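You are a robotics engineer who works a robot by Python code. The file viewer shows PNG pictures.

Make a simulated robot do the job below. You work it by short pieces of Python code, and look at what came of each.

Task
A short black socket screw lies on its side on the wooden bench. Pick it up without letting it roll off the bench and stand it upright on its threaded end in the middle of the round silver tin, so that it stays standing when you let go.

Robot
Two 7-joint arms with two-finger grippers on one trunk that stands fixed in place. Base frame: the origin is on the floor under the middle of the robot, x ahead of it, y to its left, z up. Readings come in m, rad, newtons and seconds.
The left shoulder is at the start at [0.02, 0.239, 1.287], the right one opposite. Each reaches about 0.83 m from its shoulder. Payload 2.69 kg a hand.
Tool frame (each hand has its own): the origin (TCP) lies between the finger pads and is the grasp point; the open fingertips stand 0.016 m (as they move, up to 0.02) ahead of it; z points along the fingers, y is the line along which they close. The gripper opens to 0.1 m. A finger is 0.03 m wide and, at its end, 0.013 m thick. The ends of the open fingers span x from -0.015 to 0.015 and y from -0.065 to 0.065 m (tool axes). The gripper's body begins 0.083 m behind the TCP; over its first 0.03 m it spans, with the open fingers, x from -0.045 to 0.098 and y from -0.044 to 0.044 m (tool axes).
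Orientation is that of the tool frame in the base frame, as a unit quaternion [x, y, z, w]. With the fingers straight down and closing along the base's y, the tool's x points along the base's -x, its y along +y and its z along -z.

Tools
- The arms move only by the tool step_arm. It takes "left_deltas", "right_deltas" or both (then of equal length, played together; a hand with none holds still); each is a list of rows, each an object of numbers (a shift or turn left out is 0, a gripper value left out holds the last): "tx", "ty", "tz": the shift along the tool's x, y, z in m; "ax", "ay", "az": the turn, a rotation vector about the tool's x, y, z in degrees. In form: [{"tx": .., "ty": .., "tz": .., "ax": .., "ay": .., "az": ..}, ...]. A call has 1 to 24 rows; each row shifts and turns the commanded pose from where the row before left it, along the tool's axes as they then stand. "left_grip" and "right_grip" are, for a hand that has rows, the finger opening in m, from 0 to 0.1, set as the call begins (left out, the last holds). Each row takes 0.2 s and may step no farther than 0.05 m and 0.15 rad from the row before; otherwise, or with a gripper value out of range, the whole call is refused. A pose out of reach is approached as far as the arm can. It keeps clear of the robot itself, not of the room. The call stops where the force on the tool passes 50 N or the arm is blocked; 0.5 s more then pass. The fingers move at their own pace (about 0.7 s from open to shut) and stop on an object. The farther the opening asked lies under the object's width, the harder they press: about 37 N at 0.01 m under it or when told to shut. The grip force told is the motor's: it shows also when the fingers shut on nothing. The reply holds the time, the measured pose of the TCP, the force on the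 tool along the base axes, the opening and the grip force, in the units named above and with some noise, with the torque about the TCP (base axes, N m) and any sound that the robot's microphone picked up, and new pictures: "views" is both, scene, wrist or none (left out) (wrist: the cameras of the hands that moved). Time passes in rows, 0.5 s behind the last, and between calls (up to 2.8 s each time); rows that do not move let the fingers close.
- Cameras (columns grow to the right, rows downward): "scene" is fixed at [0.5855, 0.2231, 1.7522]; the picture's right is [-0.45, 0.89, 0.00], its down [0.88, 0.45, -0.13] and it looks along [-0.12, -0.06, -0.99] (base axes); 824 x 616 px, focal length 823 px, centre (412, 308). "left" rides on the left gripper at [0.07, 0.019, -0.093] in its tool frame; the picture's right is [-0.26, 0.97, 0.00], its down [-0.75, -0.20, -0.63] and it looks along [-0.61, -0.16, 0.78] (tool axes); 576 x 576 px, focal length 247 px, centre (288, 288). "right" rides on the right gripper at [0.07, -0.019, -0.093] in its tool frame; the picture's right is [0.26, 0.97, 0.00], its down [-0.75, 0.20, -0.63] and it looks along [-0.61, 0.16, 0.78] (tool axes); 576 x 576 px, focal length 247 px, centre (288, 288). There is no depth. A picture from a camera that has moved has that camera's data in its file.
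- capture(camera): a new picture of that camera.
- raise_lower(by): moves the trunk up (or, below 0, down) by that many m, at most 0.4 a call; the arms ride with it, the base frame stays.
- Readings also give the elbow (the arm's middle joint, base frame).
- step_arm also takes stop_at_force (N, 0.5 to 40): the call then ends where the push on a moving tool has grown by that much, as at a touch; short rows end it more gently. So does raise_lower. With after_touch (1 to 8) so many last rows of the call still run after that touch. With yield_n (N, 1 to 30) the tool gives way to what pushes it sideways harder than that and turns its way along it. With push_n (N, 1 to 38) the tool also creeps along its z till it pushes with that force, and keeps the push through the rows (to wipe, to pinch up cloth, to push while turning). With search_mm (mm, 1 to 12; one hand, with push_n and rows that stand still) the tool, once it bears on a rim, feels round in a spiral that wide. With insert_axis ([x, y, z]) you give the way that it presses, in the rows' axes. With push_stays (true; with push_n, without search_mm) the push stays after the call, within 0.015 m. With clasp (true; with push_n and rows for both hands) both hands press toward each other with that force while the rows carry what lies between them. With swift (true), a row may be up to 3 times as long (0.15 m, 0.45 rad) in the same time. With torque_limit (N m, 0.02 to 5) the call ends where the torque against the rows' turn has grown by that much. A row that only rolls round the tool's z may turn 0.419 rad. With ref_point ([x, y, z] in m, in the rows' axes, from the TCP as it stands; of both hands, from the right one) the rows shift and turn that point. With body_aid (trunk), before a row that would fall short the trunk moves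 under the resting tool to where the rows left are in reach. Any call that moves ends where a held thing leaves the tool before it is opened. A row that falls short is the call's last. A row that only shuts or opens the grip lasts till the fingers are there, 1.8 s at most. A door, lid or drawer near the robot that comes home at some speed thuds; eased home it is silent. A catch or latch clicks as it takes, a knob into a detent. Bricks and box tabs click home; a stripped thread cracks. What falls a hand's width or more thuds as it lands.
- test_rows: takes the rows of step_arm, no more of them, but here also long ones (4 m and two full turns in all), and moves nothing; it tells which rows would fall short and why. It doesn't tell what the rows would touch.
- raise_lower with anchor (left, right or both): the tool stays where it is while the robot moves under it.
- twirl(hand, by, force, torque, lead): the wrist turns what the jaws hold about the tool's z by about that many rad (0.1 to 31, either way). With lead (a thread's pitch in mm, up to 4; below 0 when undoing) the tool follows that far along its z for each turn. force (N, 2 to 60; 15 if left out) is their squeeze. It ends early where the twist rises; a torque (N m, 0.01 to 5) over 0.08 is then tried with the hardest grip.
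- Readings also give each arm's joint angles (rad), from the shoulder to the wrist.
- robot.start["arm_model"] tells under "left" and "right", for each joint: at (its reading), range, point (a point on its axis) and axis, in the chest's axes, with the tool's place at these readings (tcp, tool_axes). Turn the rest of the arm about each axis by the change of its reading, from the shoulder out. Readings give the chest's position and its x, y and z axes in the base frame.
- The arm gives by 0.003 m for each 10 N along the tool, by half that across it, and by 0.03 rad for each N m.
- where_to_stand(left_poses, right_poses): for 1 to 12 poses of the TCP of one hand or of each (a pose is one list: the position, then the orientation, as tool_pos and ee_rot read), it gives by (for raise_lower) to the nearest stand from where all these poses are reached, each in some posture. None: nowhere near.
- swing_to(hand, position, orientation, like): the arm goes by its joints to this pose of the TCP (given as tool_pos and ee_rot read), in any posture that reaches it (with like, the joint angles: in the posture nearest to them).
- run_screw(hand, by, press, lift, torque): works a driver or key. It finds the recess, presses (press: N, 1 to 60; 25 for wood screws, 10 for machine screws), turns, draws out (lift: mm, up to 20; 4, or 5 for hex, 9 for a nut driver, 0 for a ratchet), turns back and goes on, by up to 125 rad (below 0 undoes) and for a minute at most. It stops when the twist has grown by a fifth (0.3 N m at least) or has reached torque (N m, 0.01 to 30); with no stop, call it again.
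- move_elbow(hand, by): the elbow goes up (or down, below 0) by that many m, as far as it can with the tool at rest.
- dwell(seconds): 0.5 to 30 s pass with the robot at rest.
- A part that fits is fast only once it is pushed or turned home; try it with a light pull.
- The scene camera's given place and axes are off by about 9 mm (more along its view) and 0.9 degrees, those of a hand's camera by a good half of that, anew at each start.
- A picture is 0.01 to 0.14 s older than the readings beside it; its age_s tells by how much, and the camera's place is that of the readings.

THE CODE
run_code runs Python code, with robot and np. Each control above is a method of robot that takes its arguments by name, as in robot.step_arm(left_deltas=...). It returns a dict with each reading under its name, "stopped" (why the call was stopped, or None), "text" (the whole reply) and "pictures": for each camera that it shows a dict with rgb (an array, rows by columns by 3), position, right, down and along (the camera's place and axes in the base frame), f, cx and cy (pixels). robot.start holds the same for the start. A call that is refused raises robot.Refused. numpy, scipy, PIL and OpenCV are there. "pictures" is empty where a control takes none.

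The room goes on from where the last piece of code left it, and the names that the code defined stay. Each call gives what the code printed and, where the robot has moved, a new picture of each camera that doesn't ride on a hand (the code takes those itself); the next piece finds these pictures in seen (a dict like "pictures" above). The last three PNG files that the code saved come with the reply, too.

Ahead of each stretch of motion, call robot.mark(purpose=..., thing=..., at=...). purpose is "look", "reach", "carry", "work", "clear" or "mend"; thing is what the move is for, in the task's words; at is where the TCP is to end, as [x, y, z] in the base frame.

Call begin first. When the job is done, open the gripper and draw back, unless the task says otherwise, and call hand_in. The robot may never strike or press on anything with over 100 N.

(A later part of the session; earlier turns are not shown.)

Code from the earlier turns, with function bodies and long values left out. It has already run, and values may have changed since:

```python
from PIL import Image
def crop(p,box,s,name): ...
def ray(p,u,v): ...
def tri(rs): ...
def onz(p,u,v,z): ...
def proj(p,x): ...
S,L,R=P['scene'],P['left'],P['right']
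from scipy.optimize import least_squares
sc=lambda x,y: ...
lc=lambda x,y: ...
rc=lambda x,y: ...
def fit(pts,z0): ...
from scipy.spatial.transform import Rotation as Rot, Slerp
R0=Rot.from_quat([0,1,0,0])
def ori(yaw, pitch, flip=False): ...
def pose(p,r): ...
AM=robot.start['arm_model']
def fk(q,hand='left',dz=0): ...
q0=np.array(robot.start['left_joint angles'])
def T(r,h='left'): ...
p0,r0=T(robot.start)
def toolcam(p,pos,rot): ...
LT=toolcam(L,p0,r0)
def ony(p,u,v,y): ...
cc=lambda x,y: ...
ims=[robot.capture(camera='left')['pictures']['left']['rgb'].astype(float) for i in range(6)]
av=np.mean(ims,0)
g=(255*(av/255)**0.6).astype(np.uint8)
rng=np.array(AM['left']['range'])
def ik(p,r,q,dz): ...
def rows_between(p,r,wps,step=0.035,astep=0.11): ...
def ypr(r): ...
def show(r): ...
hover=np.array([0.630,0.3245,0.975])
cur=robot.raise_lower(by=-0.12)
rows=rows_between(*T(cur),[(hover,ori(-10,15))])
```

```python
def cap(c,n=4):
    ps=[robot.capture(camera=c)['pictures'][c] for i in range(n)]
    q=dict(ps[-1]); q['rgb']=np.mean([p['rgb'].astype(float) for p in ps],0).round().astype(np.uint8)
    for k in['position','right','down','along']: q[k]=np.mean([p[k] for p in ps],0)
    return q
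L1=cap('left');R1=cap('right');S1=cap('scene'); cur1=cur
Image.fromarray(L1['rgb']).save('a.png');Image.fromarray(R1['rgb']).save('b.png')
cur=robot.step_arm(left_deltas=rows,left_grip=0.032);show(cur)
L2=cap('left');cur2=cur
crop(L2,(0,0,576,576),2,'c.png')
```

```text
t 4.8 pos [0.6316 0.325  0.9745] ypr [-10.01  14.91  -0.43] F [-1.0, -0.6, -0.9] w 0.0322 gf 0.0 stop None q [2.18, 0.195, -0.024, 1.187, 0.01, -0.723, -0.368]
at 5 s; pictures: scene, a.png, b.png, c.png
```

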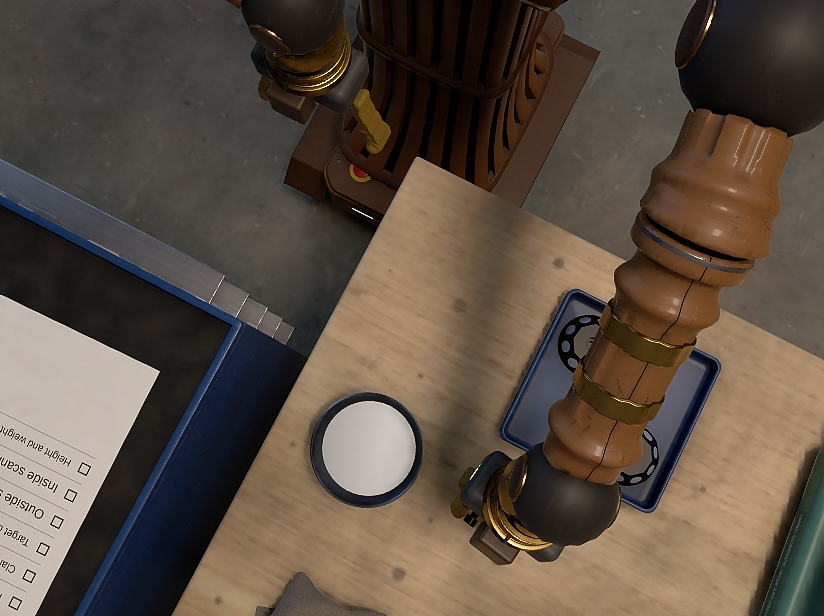

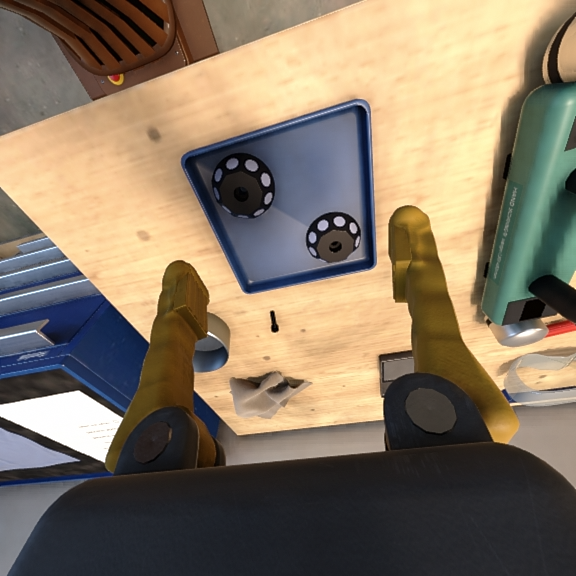

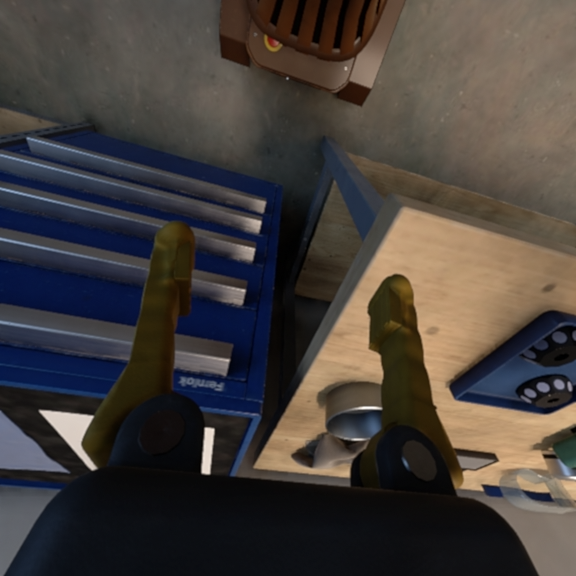

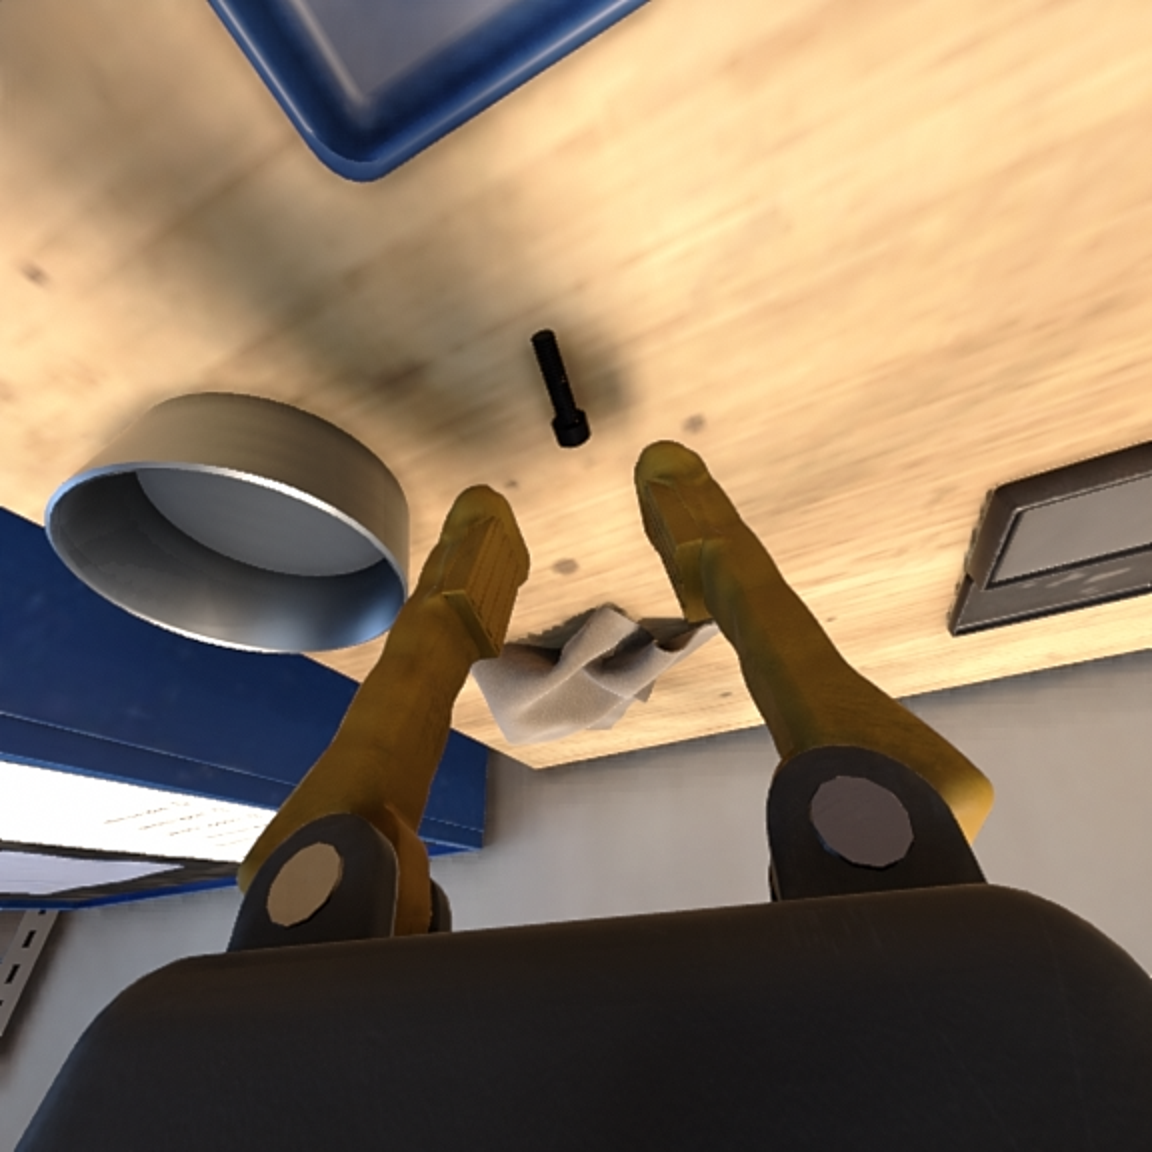

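```python
import cv2
from scipy import ndimage as ndi
def refine(p,uv,s=1.5,w=4):
    g=p['rgb'].astype(float).mean(2)
    d=ndi.gaussian_filter(g,s*3)-ndi.gaussian_filter(g,s)
    u,v=int(round(uv[0])),int(round(uv[1]))
    sub=d[v-w:v+w+1,u-w:u+w+1]; j,i=np.unravel_index(sub.argmax(),sub.shape); u+=i-w; v+=j-w
    du=0.5*(d[v,u-1]-d[v,u+1])/(d[v,u-1]-2*d[v,u]+d[v,u+1]); dv=0.5*(d[v-1,u]-d[v+1,u])/(d[v-1,u]-2*d[v,u]+d[v+1,u])
    return (u+du+0.5,v+dv+0.5),d[v,u]
V=dict(S=S1,L=L,L1=L1,L2=L2,R=R,R1=R1)
obs={'A':dict(S=(558,263),L=(191.5,121),L1=(153.5,134),R=(478,232),R1=(549,287)),
'B':dict(S=(459,305),L=(177,199),L1=(142,235),R1=(432,330)),
'C':dict(S=(495,561),L=(299.3,284),L1=(302,329),L2=(347.5,212)),
'D':dict(S=(430,520),L=(262.3,289.3),L1=(257,337),L2=(255.5,242)),
'E':dict(S=(398,574),L=(269.5,310.5),L1=(267,358),L2=(283,283)),
'F':dict(S=(435,356),L=(200,245),L2=(17,136)),
'G':dict(L=(308.3,364),L2=(363,347))}
O=[]
for k,o in obs.items():
    for v,uv in o.items():
        q,a=refine(V[v],uv,s=2.5 if k in 'ABE' or v=='L2' and k in'CF' else 1.3);print(k,v,uv,np.round(q,1),round(a,1));O.append((k,v,q))
for v,uv in dict(L=(243.5,392),L1=(238,435.5),L2=(269,384.5),R=(258,418),R1=(253,468)).items():O.append(('H',v,uv))
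for v,uv in dict(S=(417,157),L=(56,132),R=(365,166),R1=(402,206)).items():O.append(('I',v,uv))
def corr(p,e):
    M=np.array([p['right'],p['down'],p['along']]).T
    M2=M@Rot.from_rotvec(e[3:6]).as_matrix()
    q=dict(p);q['position']=p['position']+M@e[:3];q['right'],q['down'],q['along']=M2.T
    return q
def bundle(extra=None):
    keys=sorted(set(o[0] for o in O))
    def res(x):
        E={'S':x[0:6],'L':x[6:12],'R':x[12:18]};z=x[18];pts={k:np.r_[x[19+2*i:21+2*i],z] for i,k in enumerate(keys)}
        C={v:corr(V[v],E[v[0]]) for v in V}
        r=[(proj(C[v],pts[k])-uv)/(1.2 if k in 'HI' else 0.6) for k,v,uv in O]
        pr=np.r_[x[0:3]/0.007,x[3:6]/0.01,x[6:9]/0.003,x[9:12]/0.006,x[12:15]/0.003,x[15:18]/0.006]
        return np.r_[np.concatenate(r),pr,extra(x) if extra else []]
    x0=np.r_[np.zeros(18),0.897,np.concatenate([[onz(V[v],*uv,0.897)[:2] for kk,v,uv in O if kk==k][0] for k in keys])]
    s=least_squares(res,x0,loss='soft_l1',x_scale=0.01)
    sd=np.sqrt(np.diag(np.linalg.inv(s.jac.T@s.jac)))
    return s,sd
s,sd=bundle()
print(s.x[:19].round(4),sd[:19].round(4));print(s.fun.round(1))
```

```text
A S (558, 263) [558.5 263.3] 21.2
A L (191.5, 121) [191.8 121. ] 27.7
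A L1 (153.5, 134) [154.3 135.8] 32.7
A R (478, 232) [478.2 232.2] 18.8
A R1 (549, 287) [548.5 288.4] 21.7
B S (459, 305) [459.1 308.2] 15.5
B L (177, 199) [177.6 200. ] 21.0
B L1 (142, 235) [144.5 236.5] 22.7
B R1 (432, 330) [433.9 330.7] 15.4
C S (495, 561) [496.1 560.8] 17.6
C L (299.3, 284) [299.8 284.5] 24.3
C L1 (302, 329) [303.4 330.7] 30.1
C L2 (347.5, 212) [348.  211.6] 25.6
D S (430, 520) [430.6 520.4] 16.5
D L (262.3, 289.3) [262.6 289.8] 9.9
D L1 (257, 337) [257.7 336.2] 11.7
D L2 (255.5, 242) [256.3 241.9] 19.9
E S (398, 574) [399.6 573.5] 22.4
E L (269.5, 310.5) [270.  311.3] 14.3
E L1 (267, 358) [266.8 358.2] 17.6
E L2 (283, 283) [283.3 283.4] 35.0
F S (435, 356) [435.4 359.7] 1.4
F L (200, 245) [200.6 245.5] 19.4
F L2 (17, 136) [ 17.5 137.5] 27.3
G L (308.3, 364) [308.8 364.5] 17.1
G L2 (363, 347) [362.8 347.4] 23.6
[ 1.200e-03  3.500e-03  9.800e-03 -2.700e-03 -3.100e-03 -6.100e-03
 -3.000e-04  4.800e-03  7.000e-04 -1.700e-03  1.030e-02  3.000e-04
  7.000e-04 -5.000e-04 -1.000e-04 -1.030e-02 -7.400e-03 -5.100e-03
  8.968e-01] [0.0057 0.0061 0.0042 0.0069 0.0067 0.0048 0.0025 0.0032 0.0023 0.0029
 0.0031 0.0041 0.0025 0.0027 0.0021 0.0044 0.0063 0.0054 0.003 ]
[ -0.1   1.5   0.6   1.8  -0.7  -0.7  -1.6   0.3   1.2  -1.4   1.8  -1.2
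   1.5   1.7  -0.3  -0.2  -1.4   0.2   0.3  -0.6   0.8  -0.1  -0.1  -1.3
   0.1   1.9   0.3  -1.    0.8   0.5  -0.3  -0.7   0.3   1.4  -0.1   0.5
   0.4  -0.1  -0.4  -1.1  -0.2  -0.2 -22.7  25.3  -0.1   0.   -0.1  -0.8
   0.8   0.8  -0.5  -0.7   0.6   0.7  -0.   -0.4  -0.6  -0.5  -0.4   0.6
   0.3  -0.2  -0.4  -0.5  -2.9   1.1   0.5   1.2   0.8   0.    0.2   0.5
   1.4  -0.3  -0.3  -0.6  -0.1   1.6   0.2  -0.3   1.7   0.    0.2  -0.2
  -0.   -1.7  -1.2  -0.9]
at 5 s; pictures: none, as the robot has not moved
```

```python
O=[o for o in O if not(o[0]=='F' and o[1]=='S')]
def gam(p,g=0.6): return dict(rgb=(255*(p['rgb']/255)**g).astype(np.uint8))
crop(gam(L2),(200,205,380,345),7,'a.png')
crop(gam(L2,0.5),(250,155,310,235),12,'b.png')
crop(gam(L2),(110,360,510,490),3,'c.png')
```

```text
at 5 s; pictures: a.png, b.png, c.png
```

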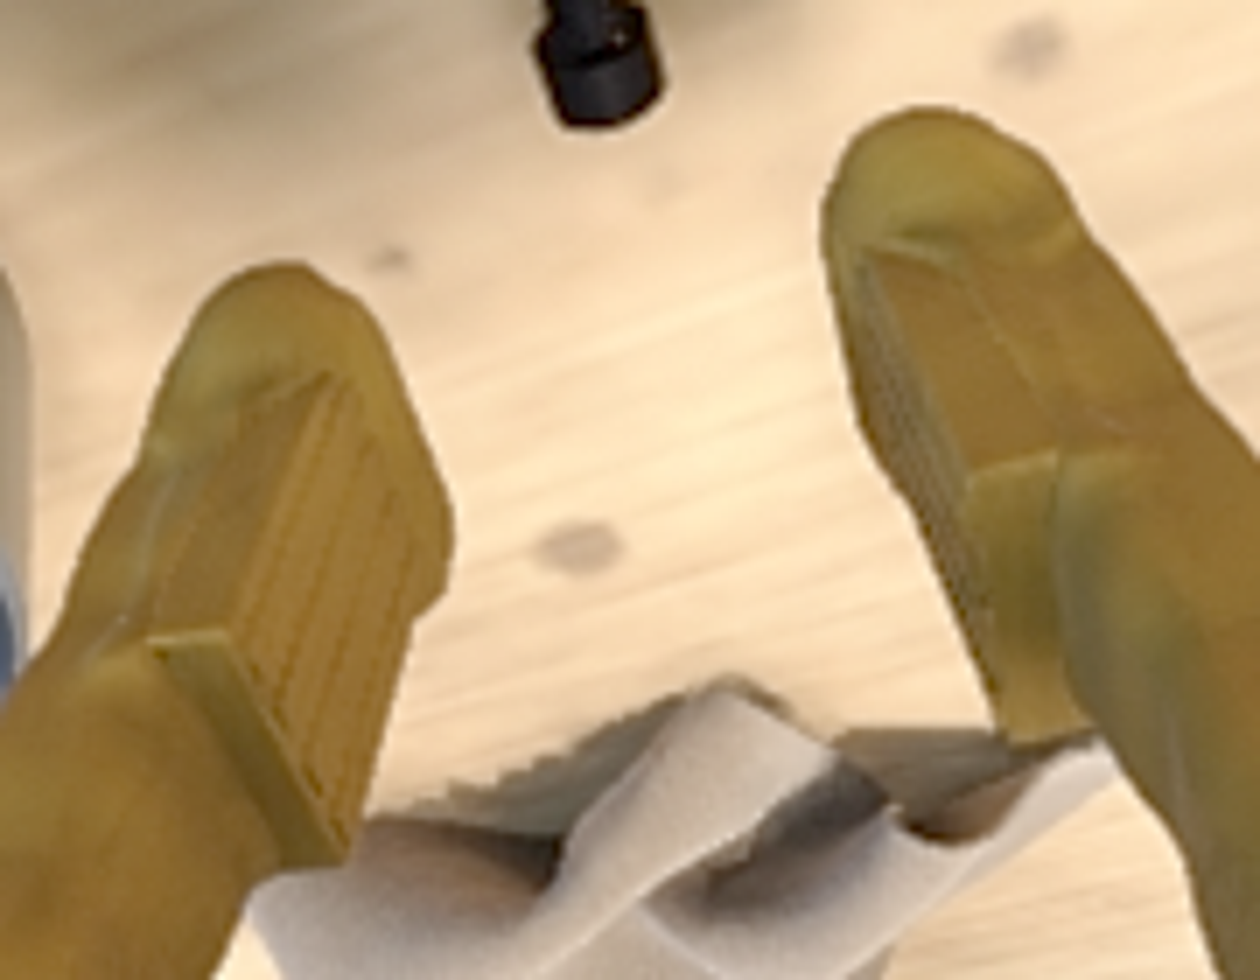

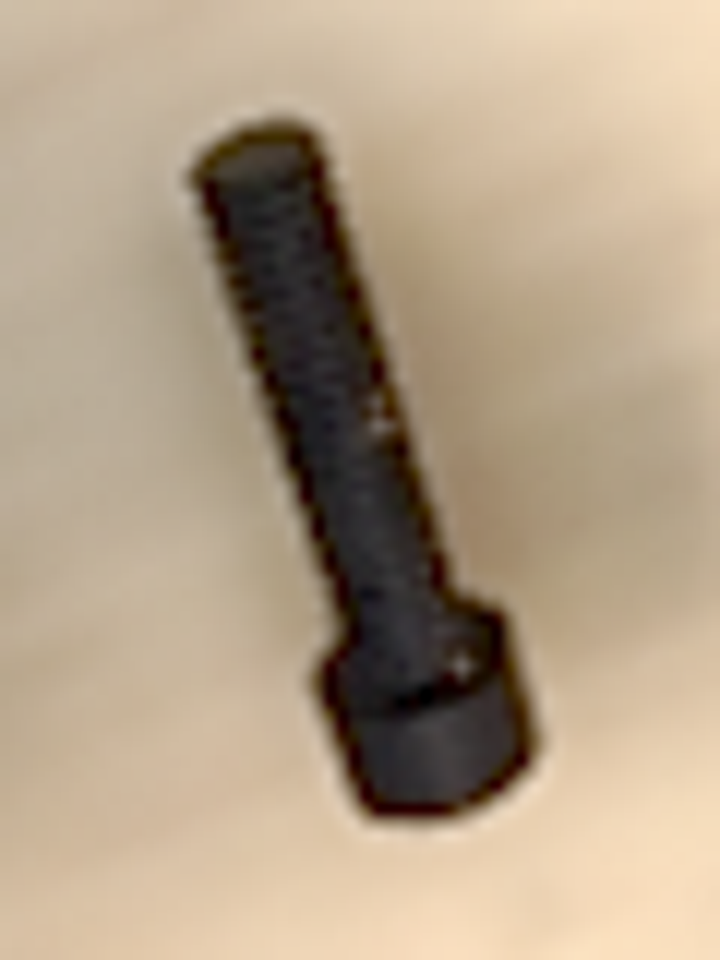

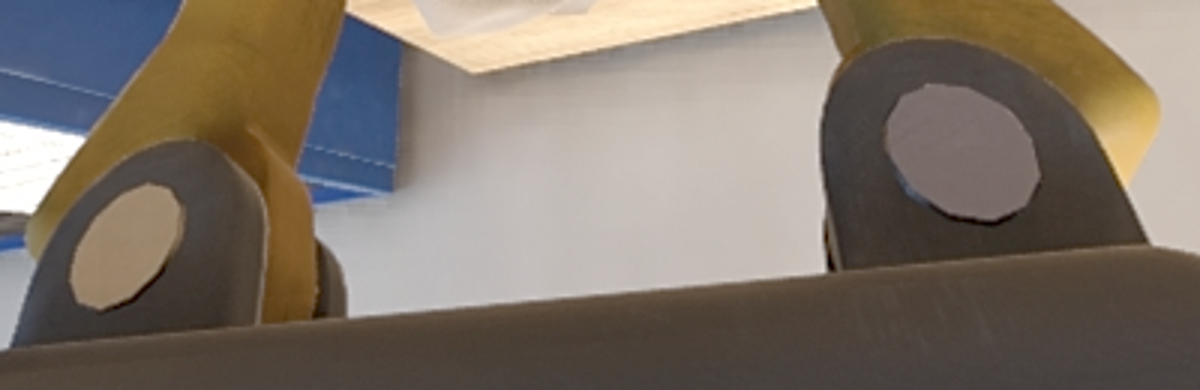

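```python
LT=toolcam(L2,*T(cur2));print({k:v for k,v in LT.items() if k!='rgb'})
pairs=dict(nb=((231.9,295),(338.3,272.9)),fb=((249.7,328.1),(343.6,311)),nt=((247.4,258.6),(323.1,241)),disc=((152,442.3),(431,410.7)),
 nb0=((185.8,305),(395.3,261)),fb0=((207.2,336),(395,302.5)),nt0=((188.5,273),(394,225)))
def mirror(c,a,b):
    o1,d1=ray(c,*a);o2,d2=ray(c,*b);m=np.array([1,-1,1])
    x,_=tri([(o1*m,d1*m),(o2,d2)]);return x,np.r_[proj(c,x*m)-a,proj(c,x)-b]
def extra(x):
    c=corr(LT,x[6:12]);M={k:mirror(c,*v) for k,v in pairs.items()}
    return np.r_[np.concatenate([m[1] for m in M.values()])/0.7,(M['nb'][0][0]+M['fb'][0][0])/0.002,(M['nb0'][0][0]+M['fb0'][0][0])/0.002,(M['nt'][0][1]-0.0161)/0.001,(M['nt0'][0][1]-0.05)/0.002]
s,sd=bundle(extra);X=s.x
print(X[:19].round(4),sd[:19].round(4));print(s.fun.round(1))
for e in [np.zeros(6),X[6:12]]:
    c=corr(LT,e);print(c['position'])
    for k,v in pairs.items(): m=mirror(c,*v);print(k,m[0].round(4),m[1].round(1))
```

```text
{'position': array([ 0.07163557,  0.01962769, -0.09311681]), 'right': array([-0.25509753,  0.96689551, -0.00403467]), 'down': array([-0.74978544, -0.20042357, -0.6305478 ]), 'along': array([-0.6105952 , -0.15781475,  0.77604282]), 'f': 247.3, 'cx': 288.0, 'cy': 288.0, 'age_s': 0.022}
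[ 1.300e-03  1.500e-03  1.440e-02 -4.400e-03 -5.600e-03 -3.700e-03
 -2.500e-03  5.900e-03  3.800e-03 -1.300e-03  7.600e-03 -2.200e-03
 -2.000e-04  5.000e-04  8.000e-04 -9.600e-03 -1.010e-02 -5.200e-03
  8.973e-01] [0.0059 0.0057 0.0038 0.0066 0.007  0.004  0.0004 0.0027 0.0025 0.0028
 0.0026 0.0022 0.0023 0.0025 0.0022 0.0042 0.0067 0.0048 0.0032]
[-0.6  1.7  1.6  1.3 -0.7 -1.3 -1.9  0.2  1.1 -1.1  1.1 -0.7  2.2  1.2
 -0.5 -0.6 -1.6  0.3 -0.  -0.6  0.9 -0.2 -0.4 -0.8  0.3  0.9  0.2 -0.3
  1.1  0.3 -0.4 -0.4  0.   0.5 -0.1  0.9  0.6 -0.3 -0.6 -0.8 -0.4 -0.5
  0.4  0.6 -0.1 -0.   0.7  0.4 -0.4 -0.4  0.6  0.7 -0.2 -0.2 -0.5 -0.3
 -0.2  0.4  0.4 -0.2 -0.7 -0.3 -2.1  0.5  0.5  1.2  0.8  0.   0.2  0.2
  2.1 -0.4 -0.6 -0.4 -0.8  2.   1.3 -0.2  1.3 -0.4 -0.1  0.2  0.3 -1.6
 -1.7 -0.9  0.   0.   0.   0.1  0.   0.1 -0.  -0.1 -0.  -0.1  0.   0.2
 -0.1  0.7 -0.3 -0.8 -0.1 -0.3  0.1  0.4  0.1  0.7 -0.2 -0.6 -0.2 -0.6
  0.1  0.8  0.3 -0.2  2.1 -0.4]
[ 0.07163557  0.01962769 -0.09311681]
nb [ 0.0044  0.0252 -0.0043] [ 0.   0.2 -0.  -0.1]
fb [-0.0186  0.0246 -0.0054] [ 0.   0.2 -0.  -0.1]
nt [0.0034 0.022  0.028 ] [0. 0. 0. 0.]
disc [ 0.0063  0.0371 -0.0664] [-0.   0.3 -0.1 -0.3]
nb0 [ 0.0042  0.0495 -0.0042] [0. 0. 0. 0.]
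fb0 [-0.0188  0.0491 -0.0055] [ 0.1  0.6 -0.2 -0.6]
nt0 [0.0034 0.0593 0.0273] [-0.  -0.1  0.   0.1]
[ 0.06549668  0.01543129 -0.09391447]
nb [ 0.01    0.0207 -0.021 ] [0. 0. 0. 0.]
fb [-0.0094  0.0204 -0.0215] [ 0.   0.1 -0.  -0. ]
nt [0.0088 0.0182 0.0061] [-0.  -0.1  0.   0.2]
disc [ 0.0121  0.0301 -0.0722] [-0.1  0.5 -0.2 -0.6]
nb0 [ 0.0095  0.0409 -0.0205] [-0.  -0.2  0.1  0.3]
fb0 [-0.01    0.0408 -0.0212] [ 0.1  0.5 -0.1 -0.4]
nt0 [0.0084 0.0493 0.0063] [-0.1 -0.4  0.1  0.6]
at 5 s; pictures: none, as the robot has not moved
```

```python
LT['position']=np.array([0.07,0.019,-0.093])
def extra(x):
    c=corr(LT,x[6:12]);M={k:mirror(c,*v) for k,v in pairs.items()}
    return np.r_[np.concatenate([m[1] for m in M.values()])/0.7,(M['nb'][0][0]+M['fb'][0][0])/0.002,(M['nb0'][0][0]+M['fb0'][0][0])/0.002]
s,sd=bundle(extra);X=s.x
print(X[:19].round(4),sd[:19].round(4))
c=corr(LT,X[6:12]);print(c['position'])
for k,v in pairs.items(): m=mirror(c,*v);print(k,m[0].round(4),m[1].round(1))
def onx(p,u,v,x):
    o,d=ray(p,u,v);return o+d*(x-o[0])/d[0]
ac=lambda x,y:(200+x/7,205+y/7)
for q,xx in [((820,220),0.01),((865,440),-0.012),((930,105),0.012),((285,262),0.012),((455,540),-0.012),((380,320),0.01),((1090,240),.012),((145,440),.012)]: print(q,onx(c,*ac(*q),xx).round(4))
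for i in range(3):
    r=robot.capture(camera='left');print(r.keys(),r['pictures']['left']['position'])
# screw silhouette model
def screw_mask(c,tipp,a,box,ss=6,Ls=0.030,rs=0.0039,rh=0.0065,Lh=0.008):
    a=a/np.linalg.norm(a);e1=np.cross(a,[0.01,1,0.02]);e1/=np.linalg.norm(e1);e2=np.cross(a,e1)
    th=np.linspace(0,2*np.pi,40,endpoint=False);ring=np.outer(np.cos(th),e1)+np.outer(np.sin(th),e2)
    m=np.zeros(((box[3]-box[1])*ss,(box[2]-box[0])*ss),np.uint8);hs=[]
    for t0,t1,r in[(0,Ls,rs),(Ls,Ls+Lh,rh)]:
        pts=np.r_[tipp+a*t0+ring*r,tipp+a*t1+ring*r]-c['position']
        z=pts@c['along'];uv=np.c_[c['cx']+c['f']*(pts@c['right'])/z,c['cy']+c['f']*(pts@c['down'])/z]
        h=cv2.convexHull((((uv-box[:2])*ss-0.5)*16).astype(np.int32));hs.append(h)
        cv2.fillConvexPoly(m,h,255,cv2.LINE_8,4)
    return cv2.resize(m.astype(np.float32)/255,(box[2]-box[0],box[3]-box[1]),interpolation=cv2.INTER_AREA),hs
def dark(p,box):
    g=p['rgb'][box[1]:box[3],box[0]:box[2]].astype(float).mean(2)
    bg=ndi.gaussian_filter(ndi.grey_closing(ndi.gaussian_filter(g,1),size=(25,25)),2)
    return np.clip((1-g/bg-0.2)/0.6,0,1)
from scipy.optimize import minimize
def dirv(yaw,el): yaw,el=np.radians([yaw,el]);return np.array([np.cos(yaw)*np.cos(el),np.sin(yaw)*np.cos(el),np.sin(el)])
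zb=X[18]
for nm,p,e,box in[('L2',L2,X[6:12],(255,155,305,232)),('S',S1,X[:6],(455,482,502,535)),('L1',L1,X[6:12],(260,300,290,340))]:
    c=corr(p,e);D=dark(p,box)
    best=None
    ys,xs=np.nonzero(D>0.5);cen=onz(c,xs.mean()+box[0]+.5,ys.mean()+box[1]+.5,zb+0.005)-dirv(-10,0)*0.021
    f=lambda x:((ndi.gaussian_filter(screw_mask(c,np.array([x[0]/1000,x[1]/1000,zb+0.004]),dirv(x[2],4.8),box,Ls=x[3]/1000,rs=x[4]/1000,rh=x[5]/1000,Lh=x[6]/1000)[0]-D,0.7))**2).sum()
    r=minimize(f,[cen[0]*1000,cen[1]*1000,-10,30,4,6.5,8],method='Powell');print(nm,r.x.round(2),r.fun)
```

```text
[ 1.50e-03  1.30e-03  1.44e-02 -4.10e-03 -5.10e-03 -4.50e-03 -2.30e-03
  5.20e-03  3.20e-03 -1.10e-03  8.30e-03 -2.30e-03  0.00e+00  0.00e+00
  6.00e-04 -9.40e-03 -9.30e-03 -5.80e-03  8.97e-01] [0.0059 0.0057 0.0038 0.0066 0.007  0.0043 0.0004 0.0031 0.0027 0.0028
 0.003  0.0022 0.0023 0.0026 0.0022 0.0043 0.0067 0.0052 0.0031]
[ 0.06475503  0.01519515 -0.09373024]
nb [ 0.0099  0.0204 -0.0216] [0. 0. 0. 0.]
fb [-0.0094  0.0201 -0.022 ] [ 0.   0.1 -0.  -0. ]
nt [0.0086 0.018  0.0052] [-0.  -0.1  0.   0.2]
disc [ 0.012   0.0298 -0.0723] [-0.1  0.6 -0.2 -0.6]
nb0 [ 0.0094  0.0404 -0.0211] [-0.  -0.2  0.1  0.3]
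fb0 [-0.01    0.0404 -0.0217] [ 0.1  0.5 -0.1 -0.4]
nt0 [0.0082 0.0488 0.0055] [-0.1 -0.4  0.1  0.6]
(820, 220) [0.01   0.0158 0.0082]
(865, 440) [-0.012   0.0159  0.014 ]
(930, 105) [0.012  0.0245 0.0167]
(285, 262) [ 0.012  -0.0216  0.0164]
(455, 540) [-0.012  -0.0164  0.0123]
(380, 320) [ 0.01   -0.0144  0.0086]
(1090, 240) [ 0.012   0.0304 -0.0051]
(145, 440) [ 0.012  -0.028  -0.0035]
dict_keys(['stopped', 'text', 'taken', 'pictures']) [0.5434 0.3612 1.0459]
dict_keys(['stopped', 'text', 'taken', 'pictures']) [0.5434 0.3612 1.0459]
dict_keys(['stopped', 'text', 'taken', 'pictures']) [0.5434 0.3612 1.0459]
L2 [618.38 324.83  -9.28  28.65   3.67   5.93   7.83] 4.001155242504785
S [618.4  325.34  -9.97  29.76   3.42   6.14   7.82] 4.2269735372586315
L1 [619.83 325.48  -9.62  27.65   3.12   5.42   8.38] 0.25674084961404764
at 5 s; pictures: none, as the robot has not moved
```

```python
head=np.array([0.6510,0.3194,zb+0.0065])
r1=ori(-9.5,10); g1=np.array([0.005,0,0.012])
tcp1=head-r1.apply(g1); print(tcp1)
pre=np.r_[tcp1[:2],0.930]
robot.mark(purpose='reach',thing='black socket screw',at=[float(tcp1[0]),float(tcp1[1]),0.919])
rows=rows_between(*T(cur),[(pre,r1)],step=0.012)
t=robot.test_rows(left_deltas=rows)['text'];print(t)
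assert t.startswith('every')
cur=robot.step_arm(left_deltas=rows,views='wrist');show(cur);cur3=cur
print(toolcam(cur['pictures']['left'],*T(cur))['position'])
L3=cap('left');print(toolcam(L3,*T(cur))['position'])
crop(gam(L3,0.7),(170,150,410,350),5,'a.png');Image.fromarray(L3['rgb']).save('b.png')
```

```text
[0.65380131 0.31893122 0.91614907]
every row is in reach
t 6.5 pos [0.6537 0.3188 0.9318] ypr [-9.81  9.76  0.26] F [-0.9, 1.0, -0.3] w 0.0322 gf 0.1 stop None q [1.96, 0.152, -0.017, 0.88, 0.014, -0.895, -0.326]
[ 0.06989708  0.01870288 -0.09169695]
[ 0.06989708  0.01870288 -0.09169695]
at 6 s; pictures: scene, a.png, b.png
```

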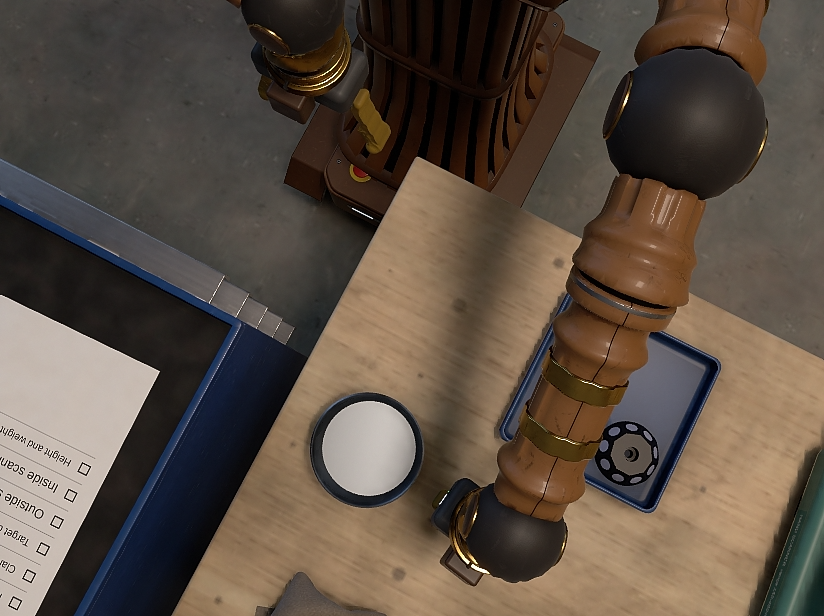

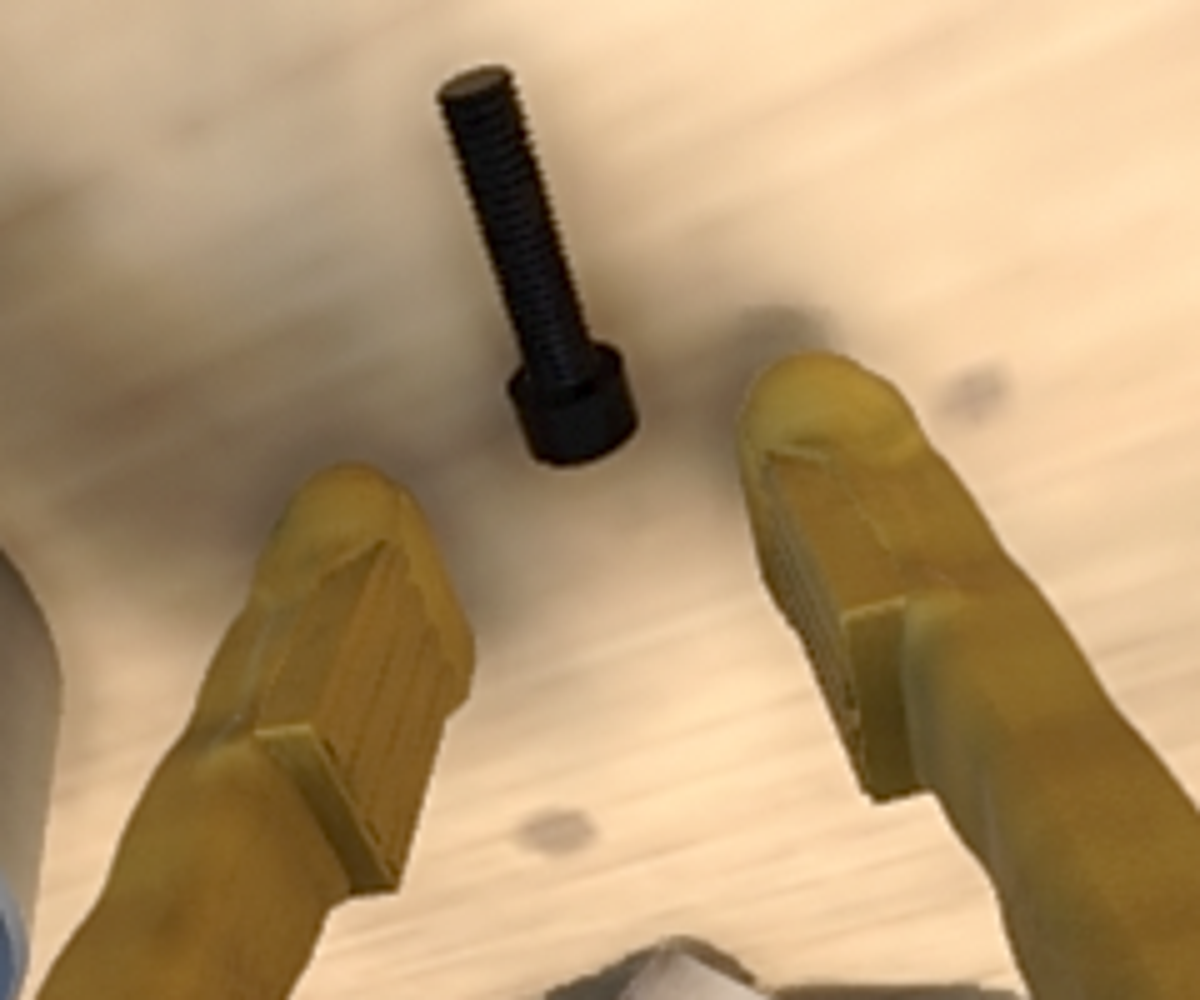

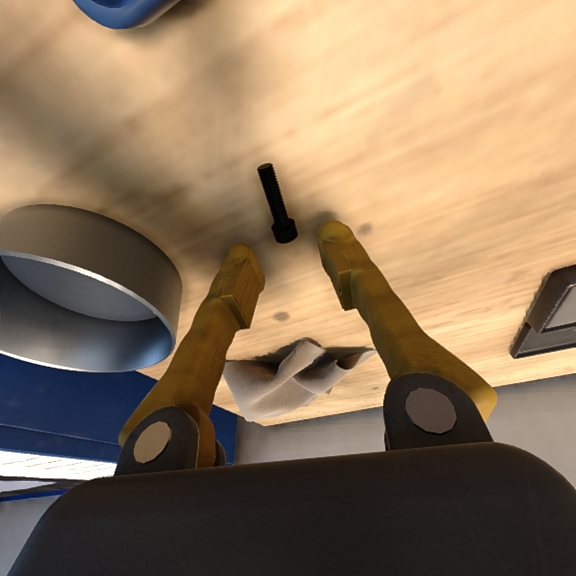

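```python
V['L3']=L3
for k,uv in dict(C=(365,229),E=(281.5,316)).items():
    q,a=refine(L3,uv,s=3);print(q);O.append((k,'L3',q))
O.append(('H','L3',(261,426)))
s,sd=bundle(extra);X=s.x;zb=X[18];print(X[:19].round(4),sd[18]);print(corr(LT,X[6:12])['position'])
def campose(p):
    Mt=np.array([LT['right'],LT['down'],LT['along']]).T;Mb=np.array([p['right'],p['down'],p['along']]).T
    r=Rot.from_matrix(Mb@Mt.T);return p['position']-r.apply(LT['position']),r
for p in[L,L1,L2,L3]: a,b=campose(p);print(a.round(4),ypr(b))
for nm,p,e,box in[('L2',L2,X[6:12],(255,155,305,232)),('L3',L3,X[6:12],(250,155,308,246))]:
    c=corr(p,e);D=dark(p,box)
    f=lambda x:((ndi.gaussian_filter(screw_mask(c,np.array([x[0]/1000,x[1]/1000,zb+0.004]),dirv(x[2],4.8),box,Ls=x[3]/1000,rs=x[4]/1000,rh=x[5]/1000,Lh=x[6]/1000)[0]-D,0.7))**2).sum()
    r=minimize(f,[618.4,324.8,-9.5,29,3.8,6.2,8],method='Powell');print(nm,r.x.round(2),r.fun)
```

```text
(np.float64(366.7180184737826), np.float64(228.52026923572944))
(np.float64(281.92449689406686), np.float64(316.64871020672706))
[ 1.400e-03  1.000e-03  1.320e-02 -3.500e-03 -5.500e-03 -4.500e-03
 -2.100e-03  6.400e-03  2.300e-03  1.000e-03  5.800e-03 -2.700e-03
 -4.000e-04 -0.000e+00 -2.000e-04 -8.300e-03 -9.600e-03 -4.700e-03
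  8.976e-01] 0.0028806076119433995
[ 0.06436257  0.01536512 -0.09523446]
[0.4407 0.3958 1.1867] [-0.22 -0.23 -0.34]
[0.4408 0.3958 1.0675] [-0.11 -0.16 -0.38]
[0.6301 0.3259 0.9742] [-10.01  14.91  -0.43]
[0.6537 0.318  0.9305] [-9.92  9.68  0.08]
L2 [618.29 324.62  -9.29  28.88   3.67   5.96   7.76] 3.856117797427507
L3 [618.04 323.84  -9.41  28.92   3.49   6.15   7.7 ] 3.655756029307286
at 6 s; pictures: none, as the robot has not moved
```

```python
def wrow(r,v):
    t=r.inv().apply(v);return dict(tx=float(t[0]),ty=float(t[1]),tz=float(t[2]))
rows=[wrow(r1,[0,0,-0.002])]*3+[wrow(r1,[0,0,-0.0008])]*17
cur=robot.step_arm(left_deltas=rows,stop_at_force=2.5);show(cur);print(cur['text'])
L4=cap('left');print(campose(L4)[0]);crop(gam(L4,0.7),(170,150,410,350),5,'a.png')
```

```text
t 9.3 pos [0.6528 0.3181 0.9201] ypr [-9.58  9.99  0.26] F [1.4, 0.8, 1.1] w 0.0321 gf 0.1 stop stopped in row 12 (left hand): the force on the tool changed by as much as was asked; the commanded pose now lies on the row's line, as far along as the tool got q [1.946, 0.154, -0.016, 0.89, 0.016, -0.867, -0.33]
clock: 9.3
left_tool_pos: [0.6528, 0.3181, 0.9201]
left_ee_rot: [0.083, 0.993, -0.005, 0.087]
left_force: [1.4, 0.8, 1.1]
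left_wrist_torque: [-0.04, -0.01, 0.06]
left_width: 0.0321
left_finger_force: 0.1
left_joint angles: [1.946, 0.154, -0.016, 0.89, 0.016, -0.867, -0.33]
left_elbow: [0.3281, 0.2876, 1.2542]
right_tool_pos: [0.3645, 0.0143, 0.997]
right_ee_rot: [-0.001, 1.0, 0.0, -0.002]
right_force: [-0.9, -0.9, -0.9]
right_wrist_torque: [0.01, -0.01, -0.02]
right_width: 0.1
right_finger_force: 0.0
right_joint angles: [2.079, 0.161, 1.185, 1.883, 1.979, 1.169, -1.6]
right_elbow: [0.3072, -0.2639, 1.315]
left joints allow a turn about the tool's z of: [2.967, -3.491]
trunk travel left (down, up): [-0.393, 0.297]
chest position: [0.0196, -0.0013, 1.1645]
chest axes: [[0.9998, 0.0, -0.0174], [0.0, 1.0, 0.0], [0.0174, 0.0, 0.9998]]
stopped in row 12 (left hand): the force on the tool changed by as much as was asked; the commanded pose now lies on the row's line, as far along as the tool got
[0.65170383 0.31802606 0.91912291]
at 9 s; pictures: scene, a.png
```

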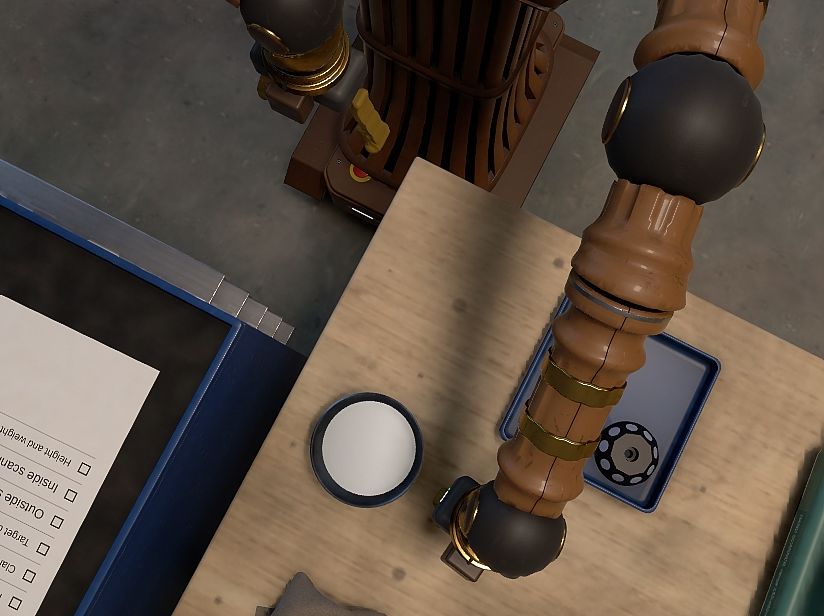

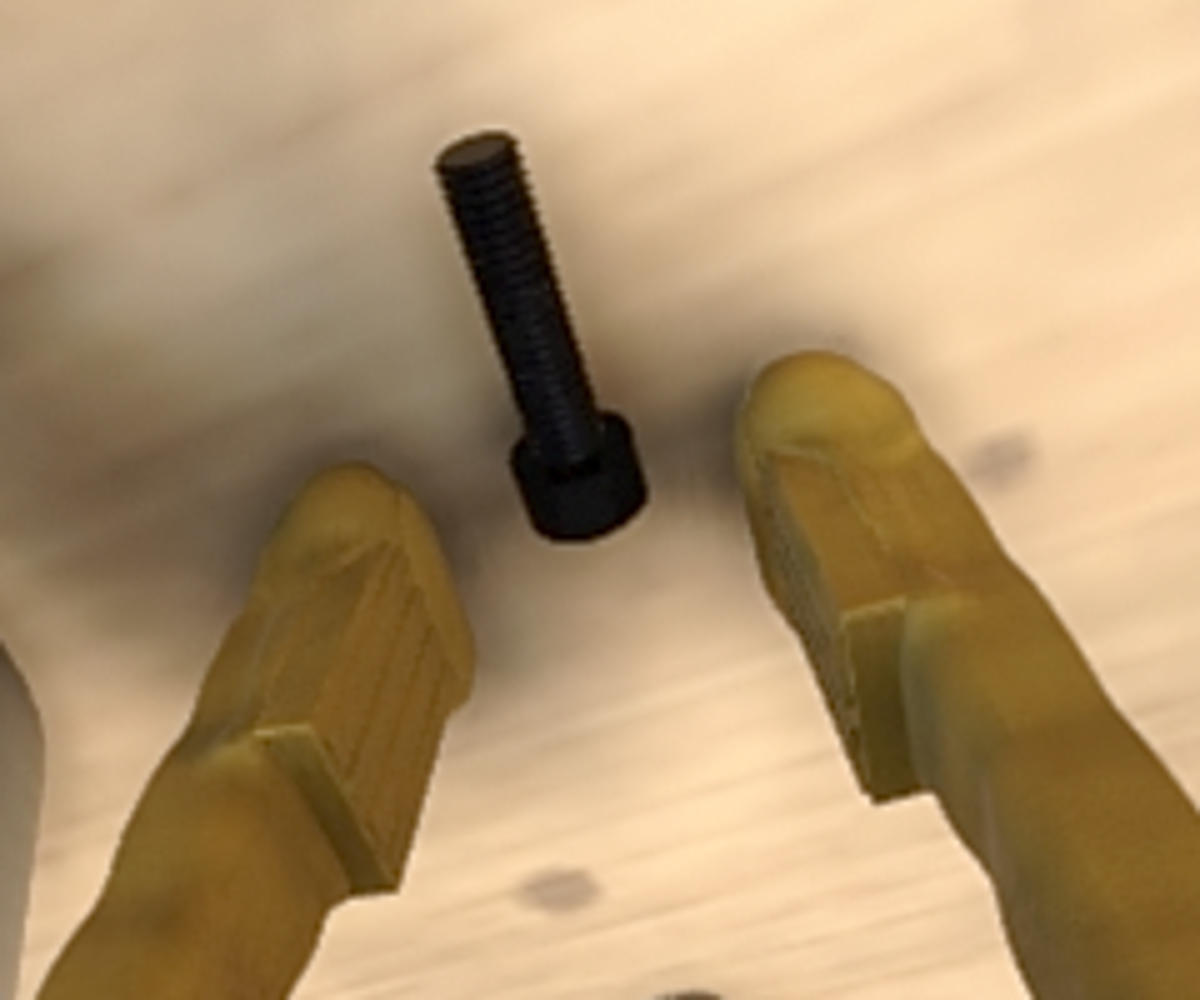

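```python
Z={'tx':0.0}
cur=robot.step_arm(left_deltas=[wrow(r1,[0,0,0.0006])]+[Z]*4,left_grip=0.006);show(cur)
L5=cap('left');print(campose(L5)[0]);crop(gam(L5,0.7),(170,150,410,350),5,'a.png')
```

```text
t 10.6 pos [0.6538 0.3192 0.9219] ypr [-9.58 10.11  0.27] F [-0.4, -0.5, -0.4] w 0.0063 gf 0.0 stop None q [1.946, 0.155, -0.014, 0.887, 0.016, -0.867, -0.332]
[0.65323769 0.31916936 0.91976498]
at 11 s; pictures: scene, a.png
```

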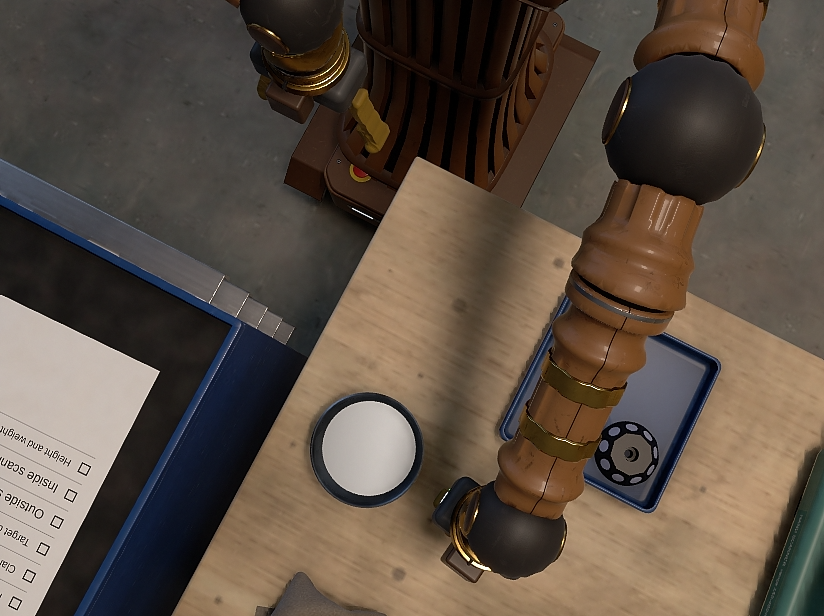

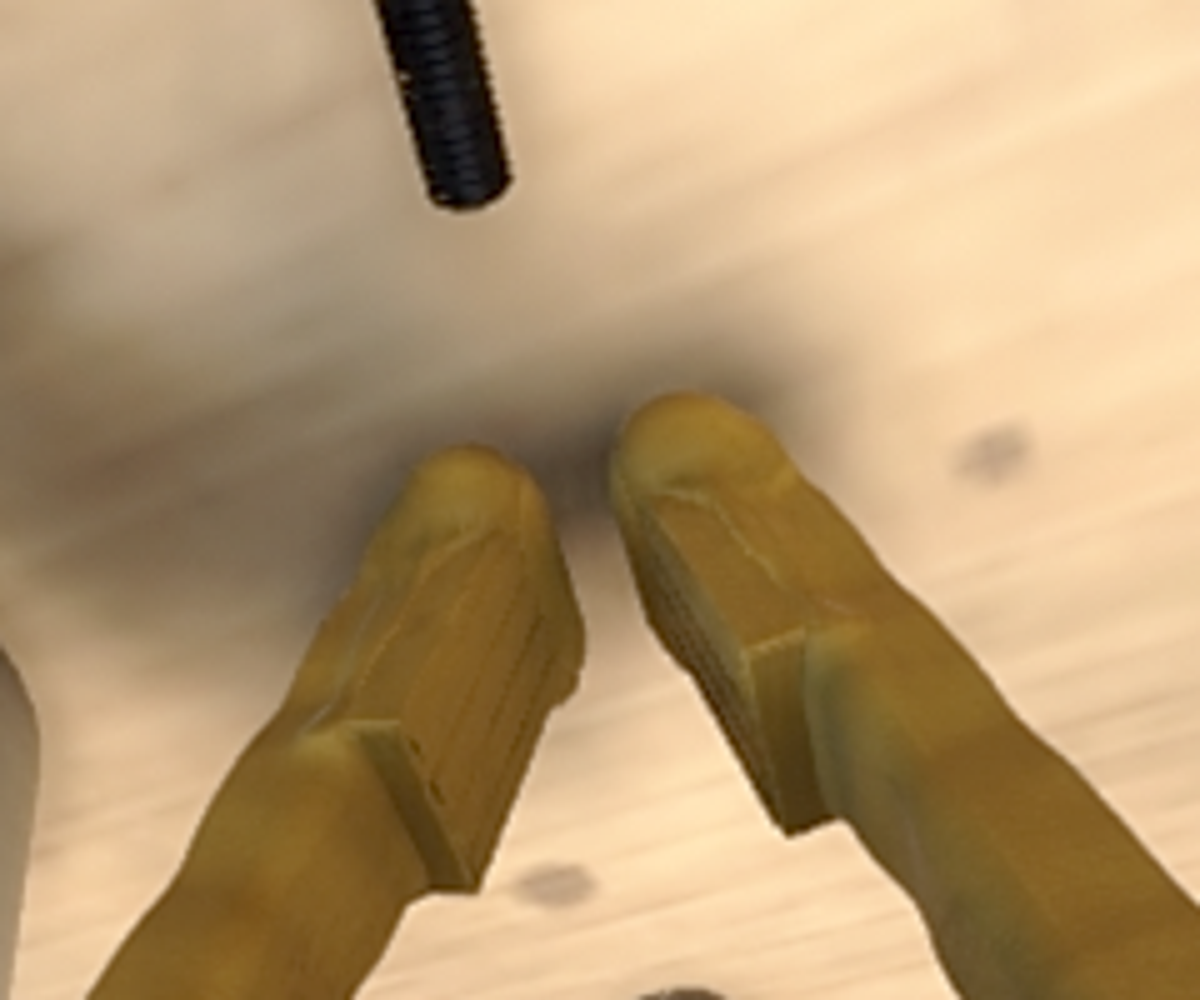

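```python
L6=cap('left');crop(gam(L6,0.7),(0,0,576,576),2,'a.png');crop(gam(L6,0.5),(210,70,310,210),7,'b.png')
R6=cap('right');crop(gam(R6,0.7),(380,340,540,480),6,'c.png')
print(np.abs(L6['rgb'].astype(float)-L5['rgb']).max(2).max(), cur['text'])
```

```text
5.0 clock: 10.6
left_tool_pos: [0.6538, 0.3192, 0.9219]
left_ee_rot: [0.083, 0.993, -0.005, 0.088]
left_force: [-0.4, -0.5, -0.4]
left_mean force: [0.38, 0.28, -0.01]
left_wrist_torque: [0.0, -0.01, 0.01]
left_width: 0.0063
left_finger_force: 0.0
left_joint angles: [1.946, 0.155, -0.014, 0.887, 0.016, -0.867, -0.332]
left_elbow: [0.3281, 0.2876, 1.2542]
right_tool_pos: [0.3645, 0.0143, 0.9971]
right_ee_rot: [-0.001, 1.0, 0.0, -0.002]
right_force: [-0.2, -0.4, 0.4]
right_mean force: [0.14, 0.04, -0.12]
right_wrist_torque: [0.01, 0.0, 0.02]
right_width: 0.1
right_finger_force: 0.1
right_joint angles: [2.079, 0.161, 1.185, 1.885, 1.979, 1.169, -1.6]
right_elbow: [0.3072, -0.2628, 1.315]
left joints allow a turn about the tool's z of: [2.967, -3.491]
trunk travel left (down, up): [-0.393, 0.297]
chest position: [0.0196, -0.0013, 1.1645]
chest axes: [[0.9998, 0.0, -0.0174], [0.0, 1.0, 0.0], [0.0174, 0.0, 0.9998]]
at 11 s; pictures: a.png, b.png, c.png
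```

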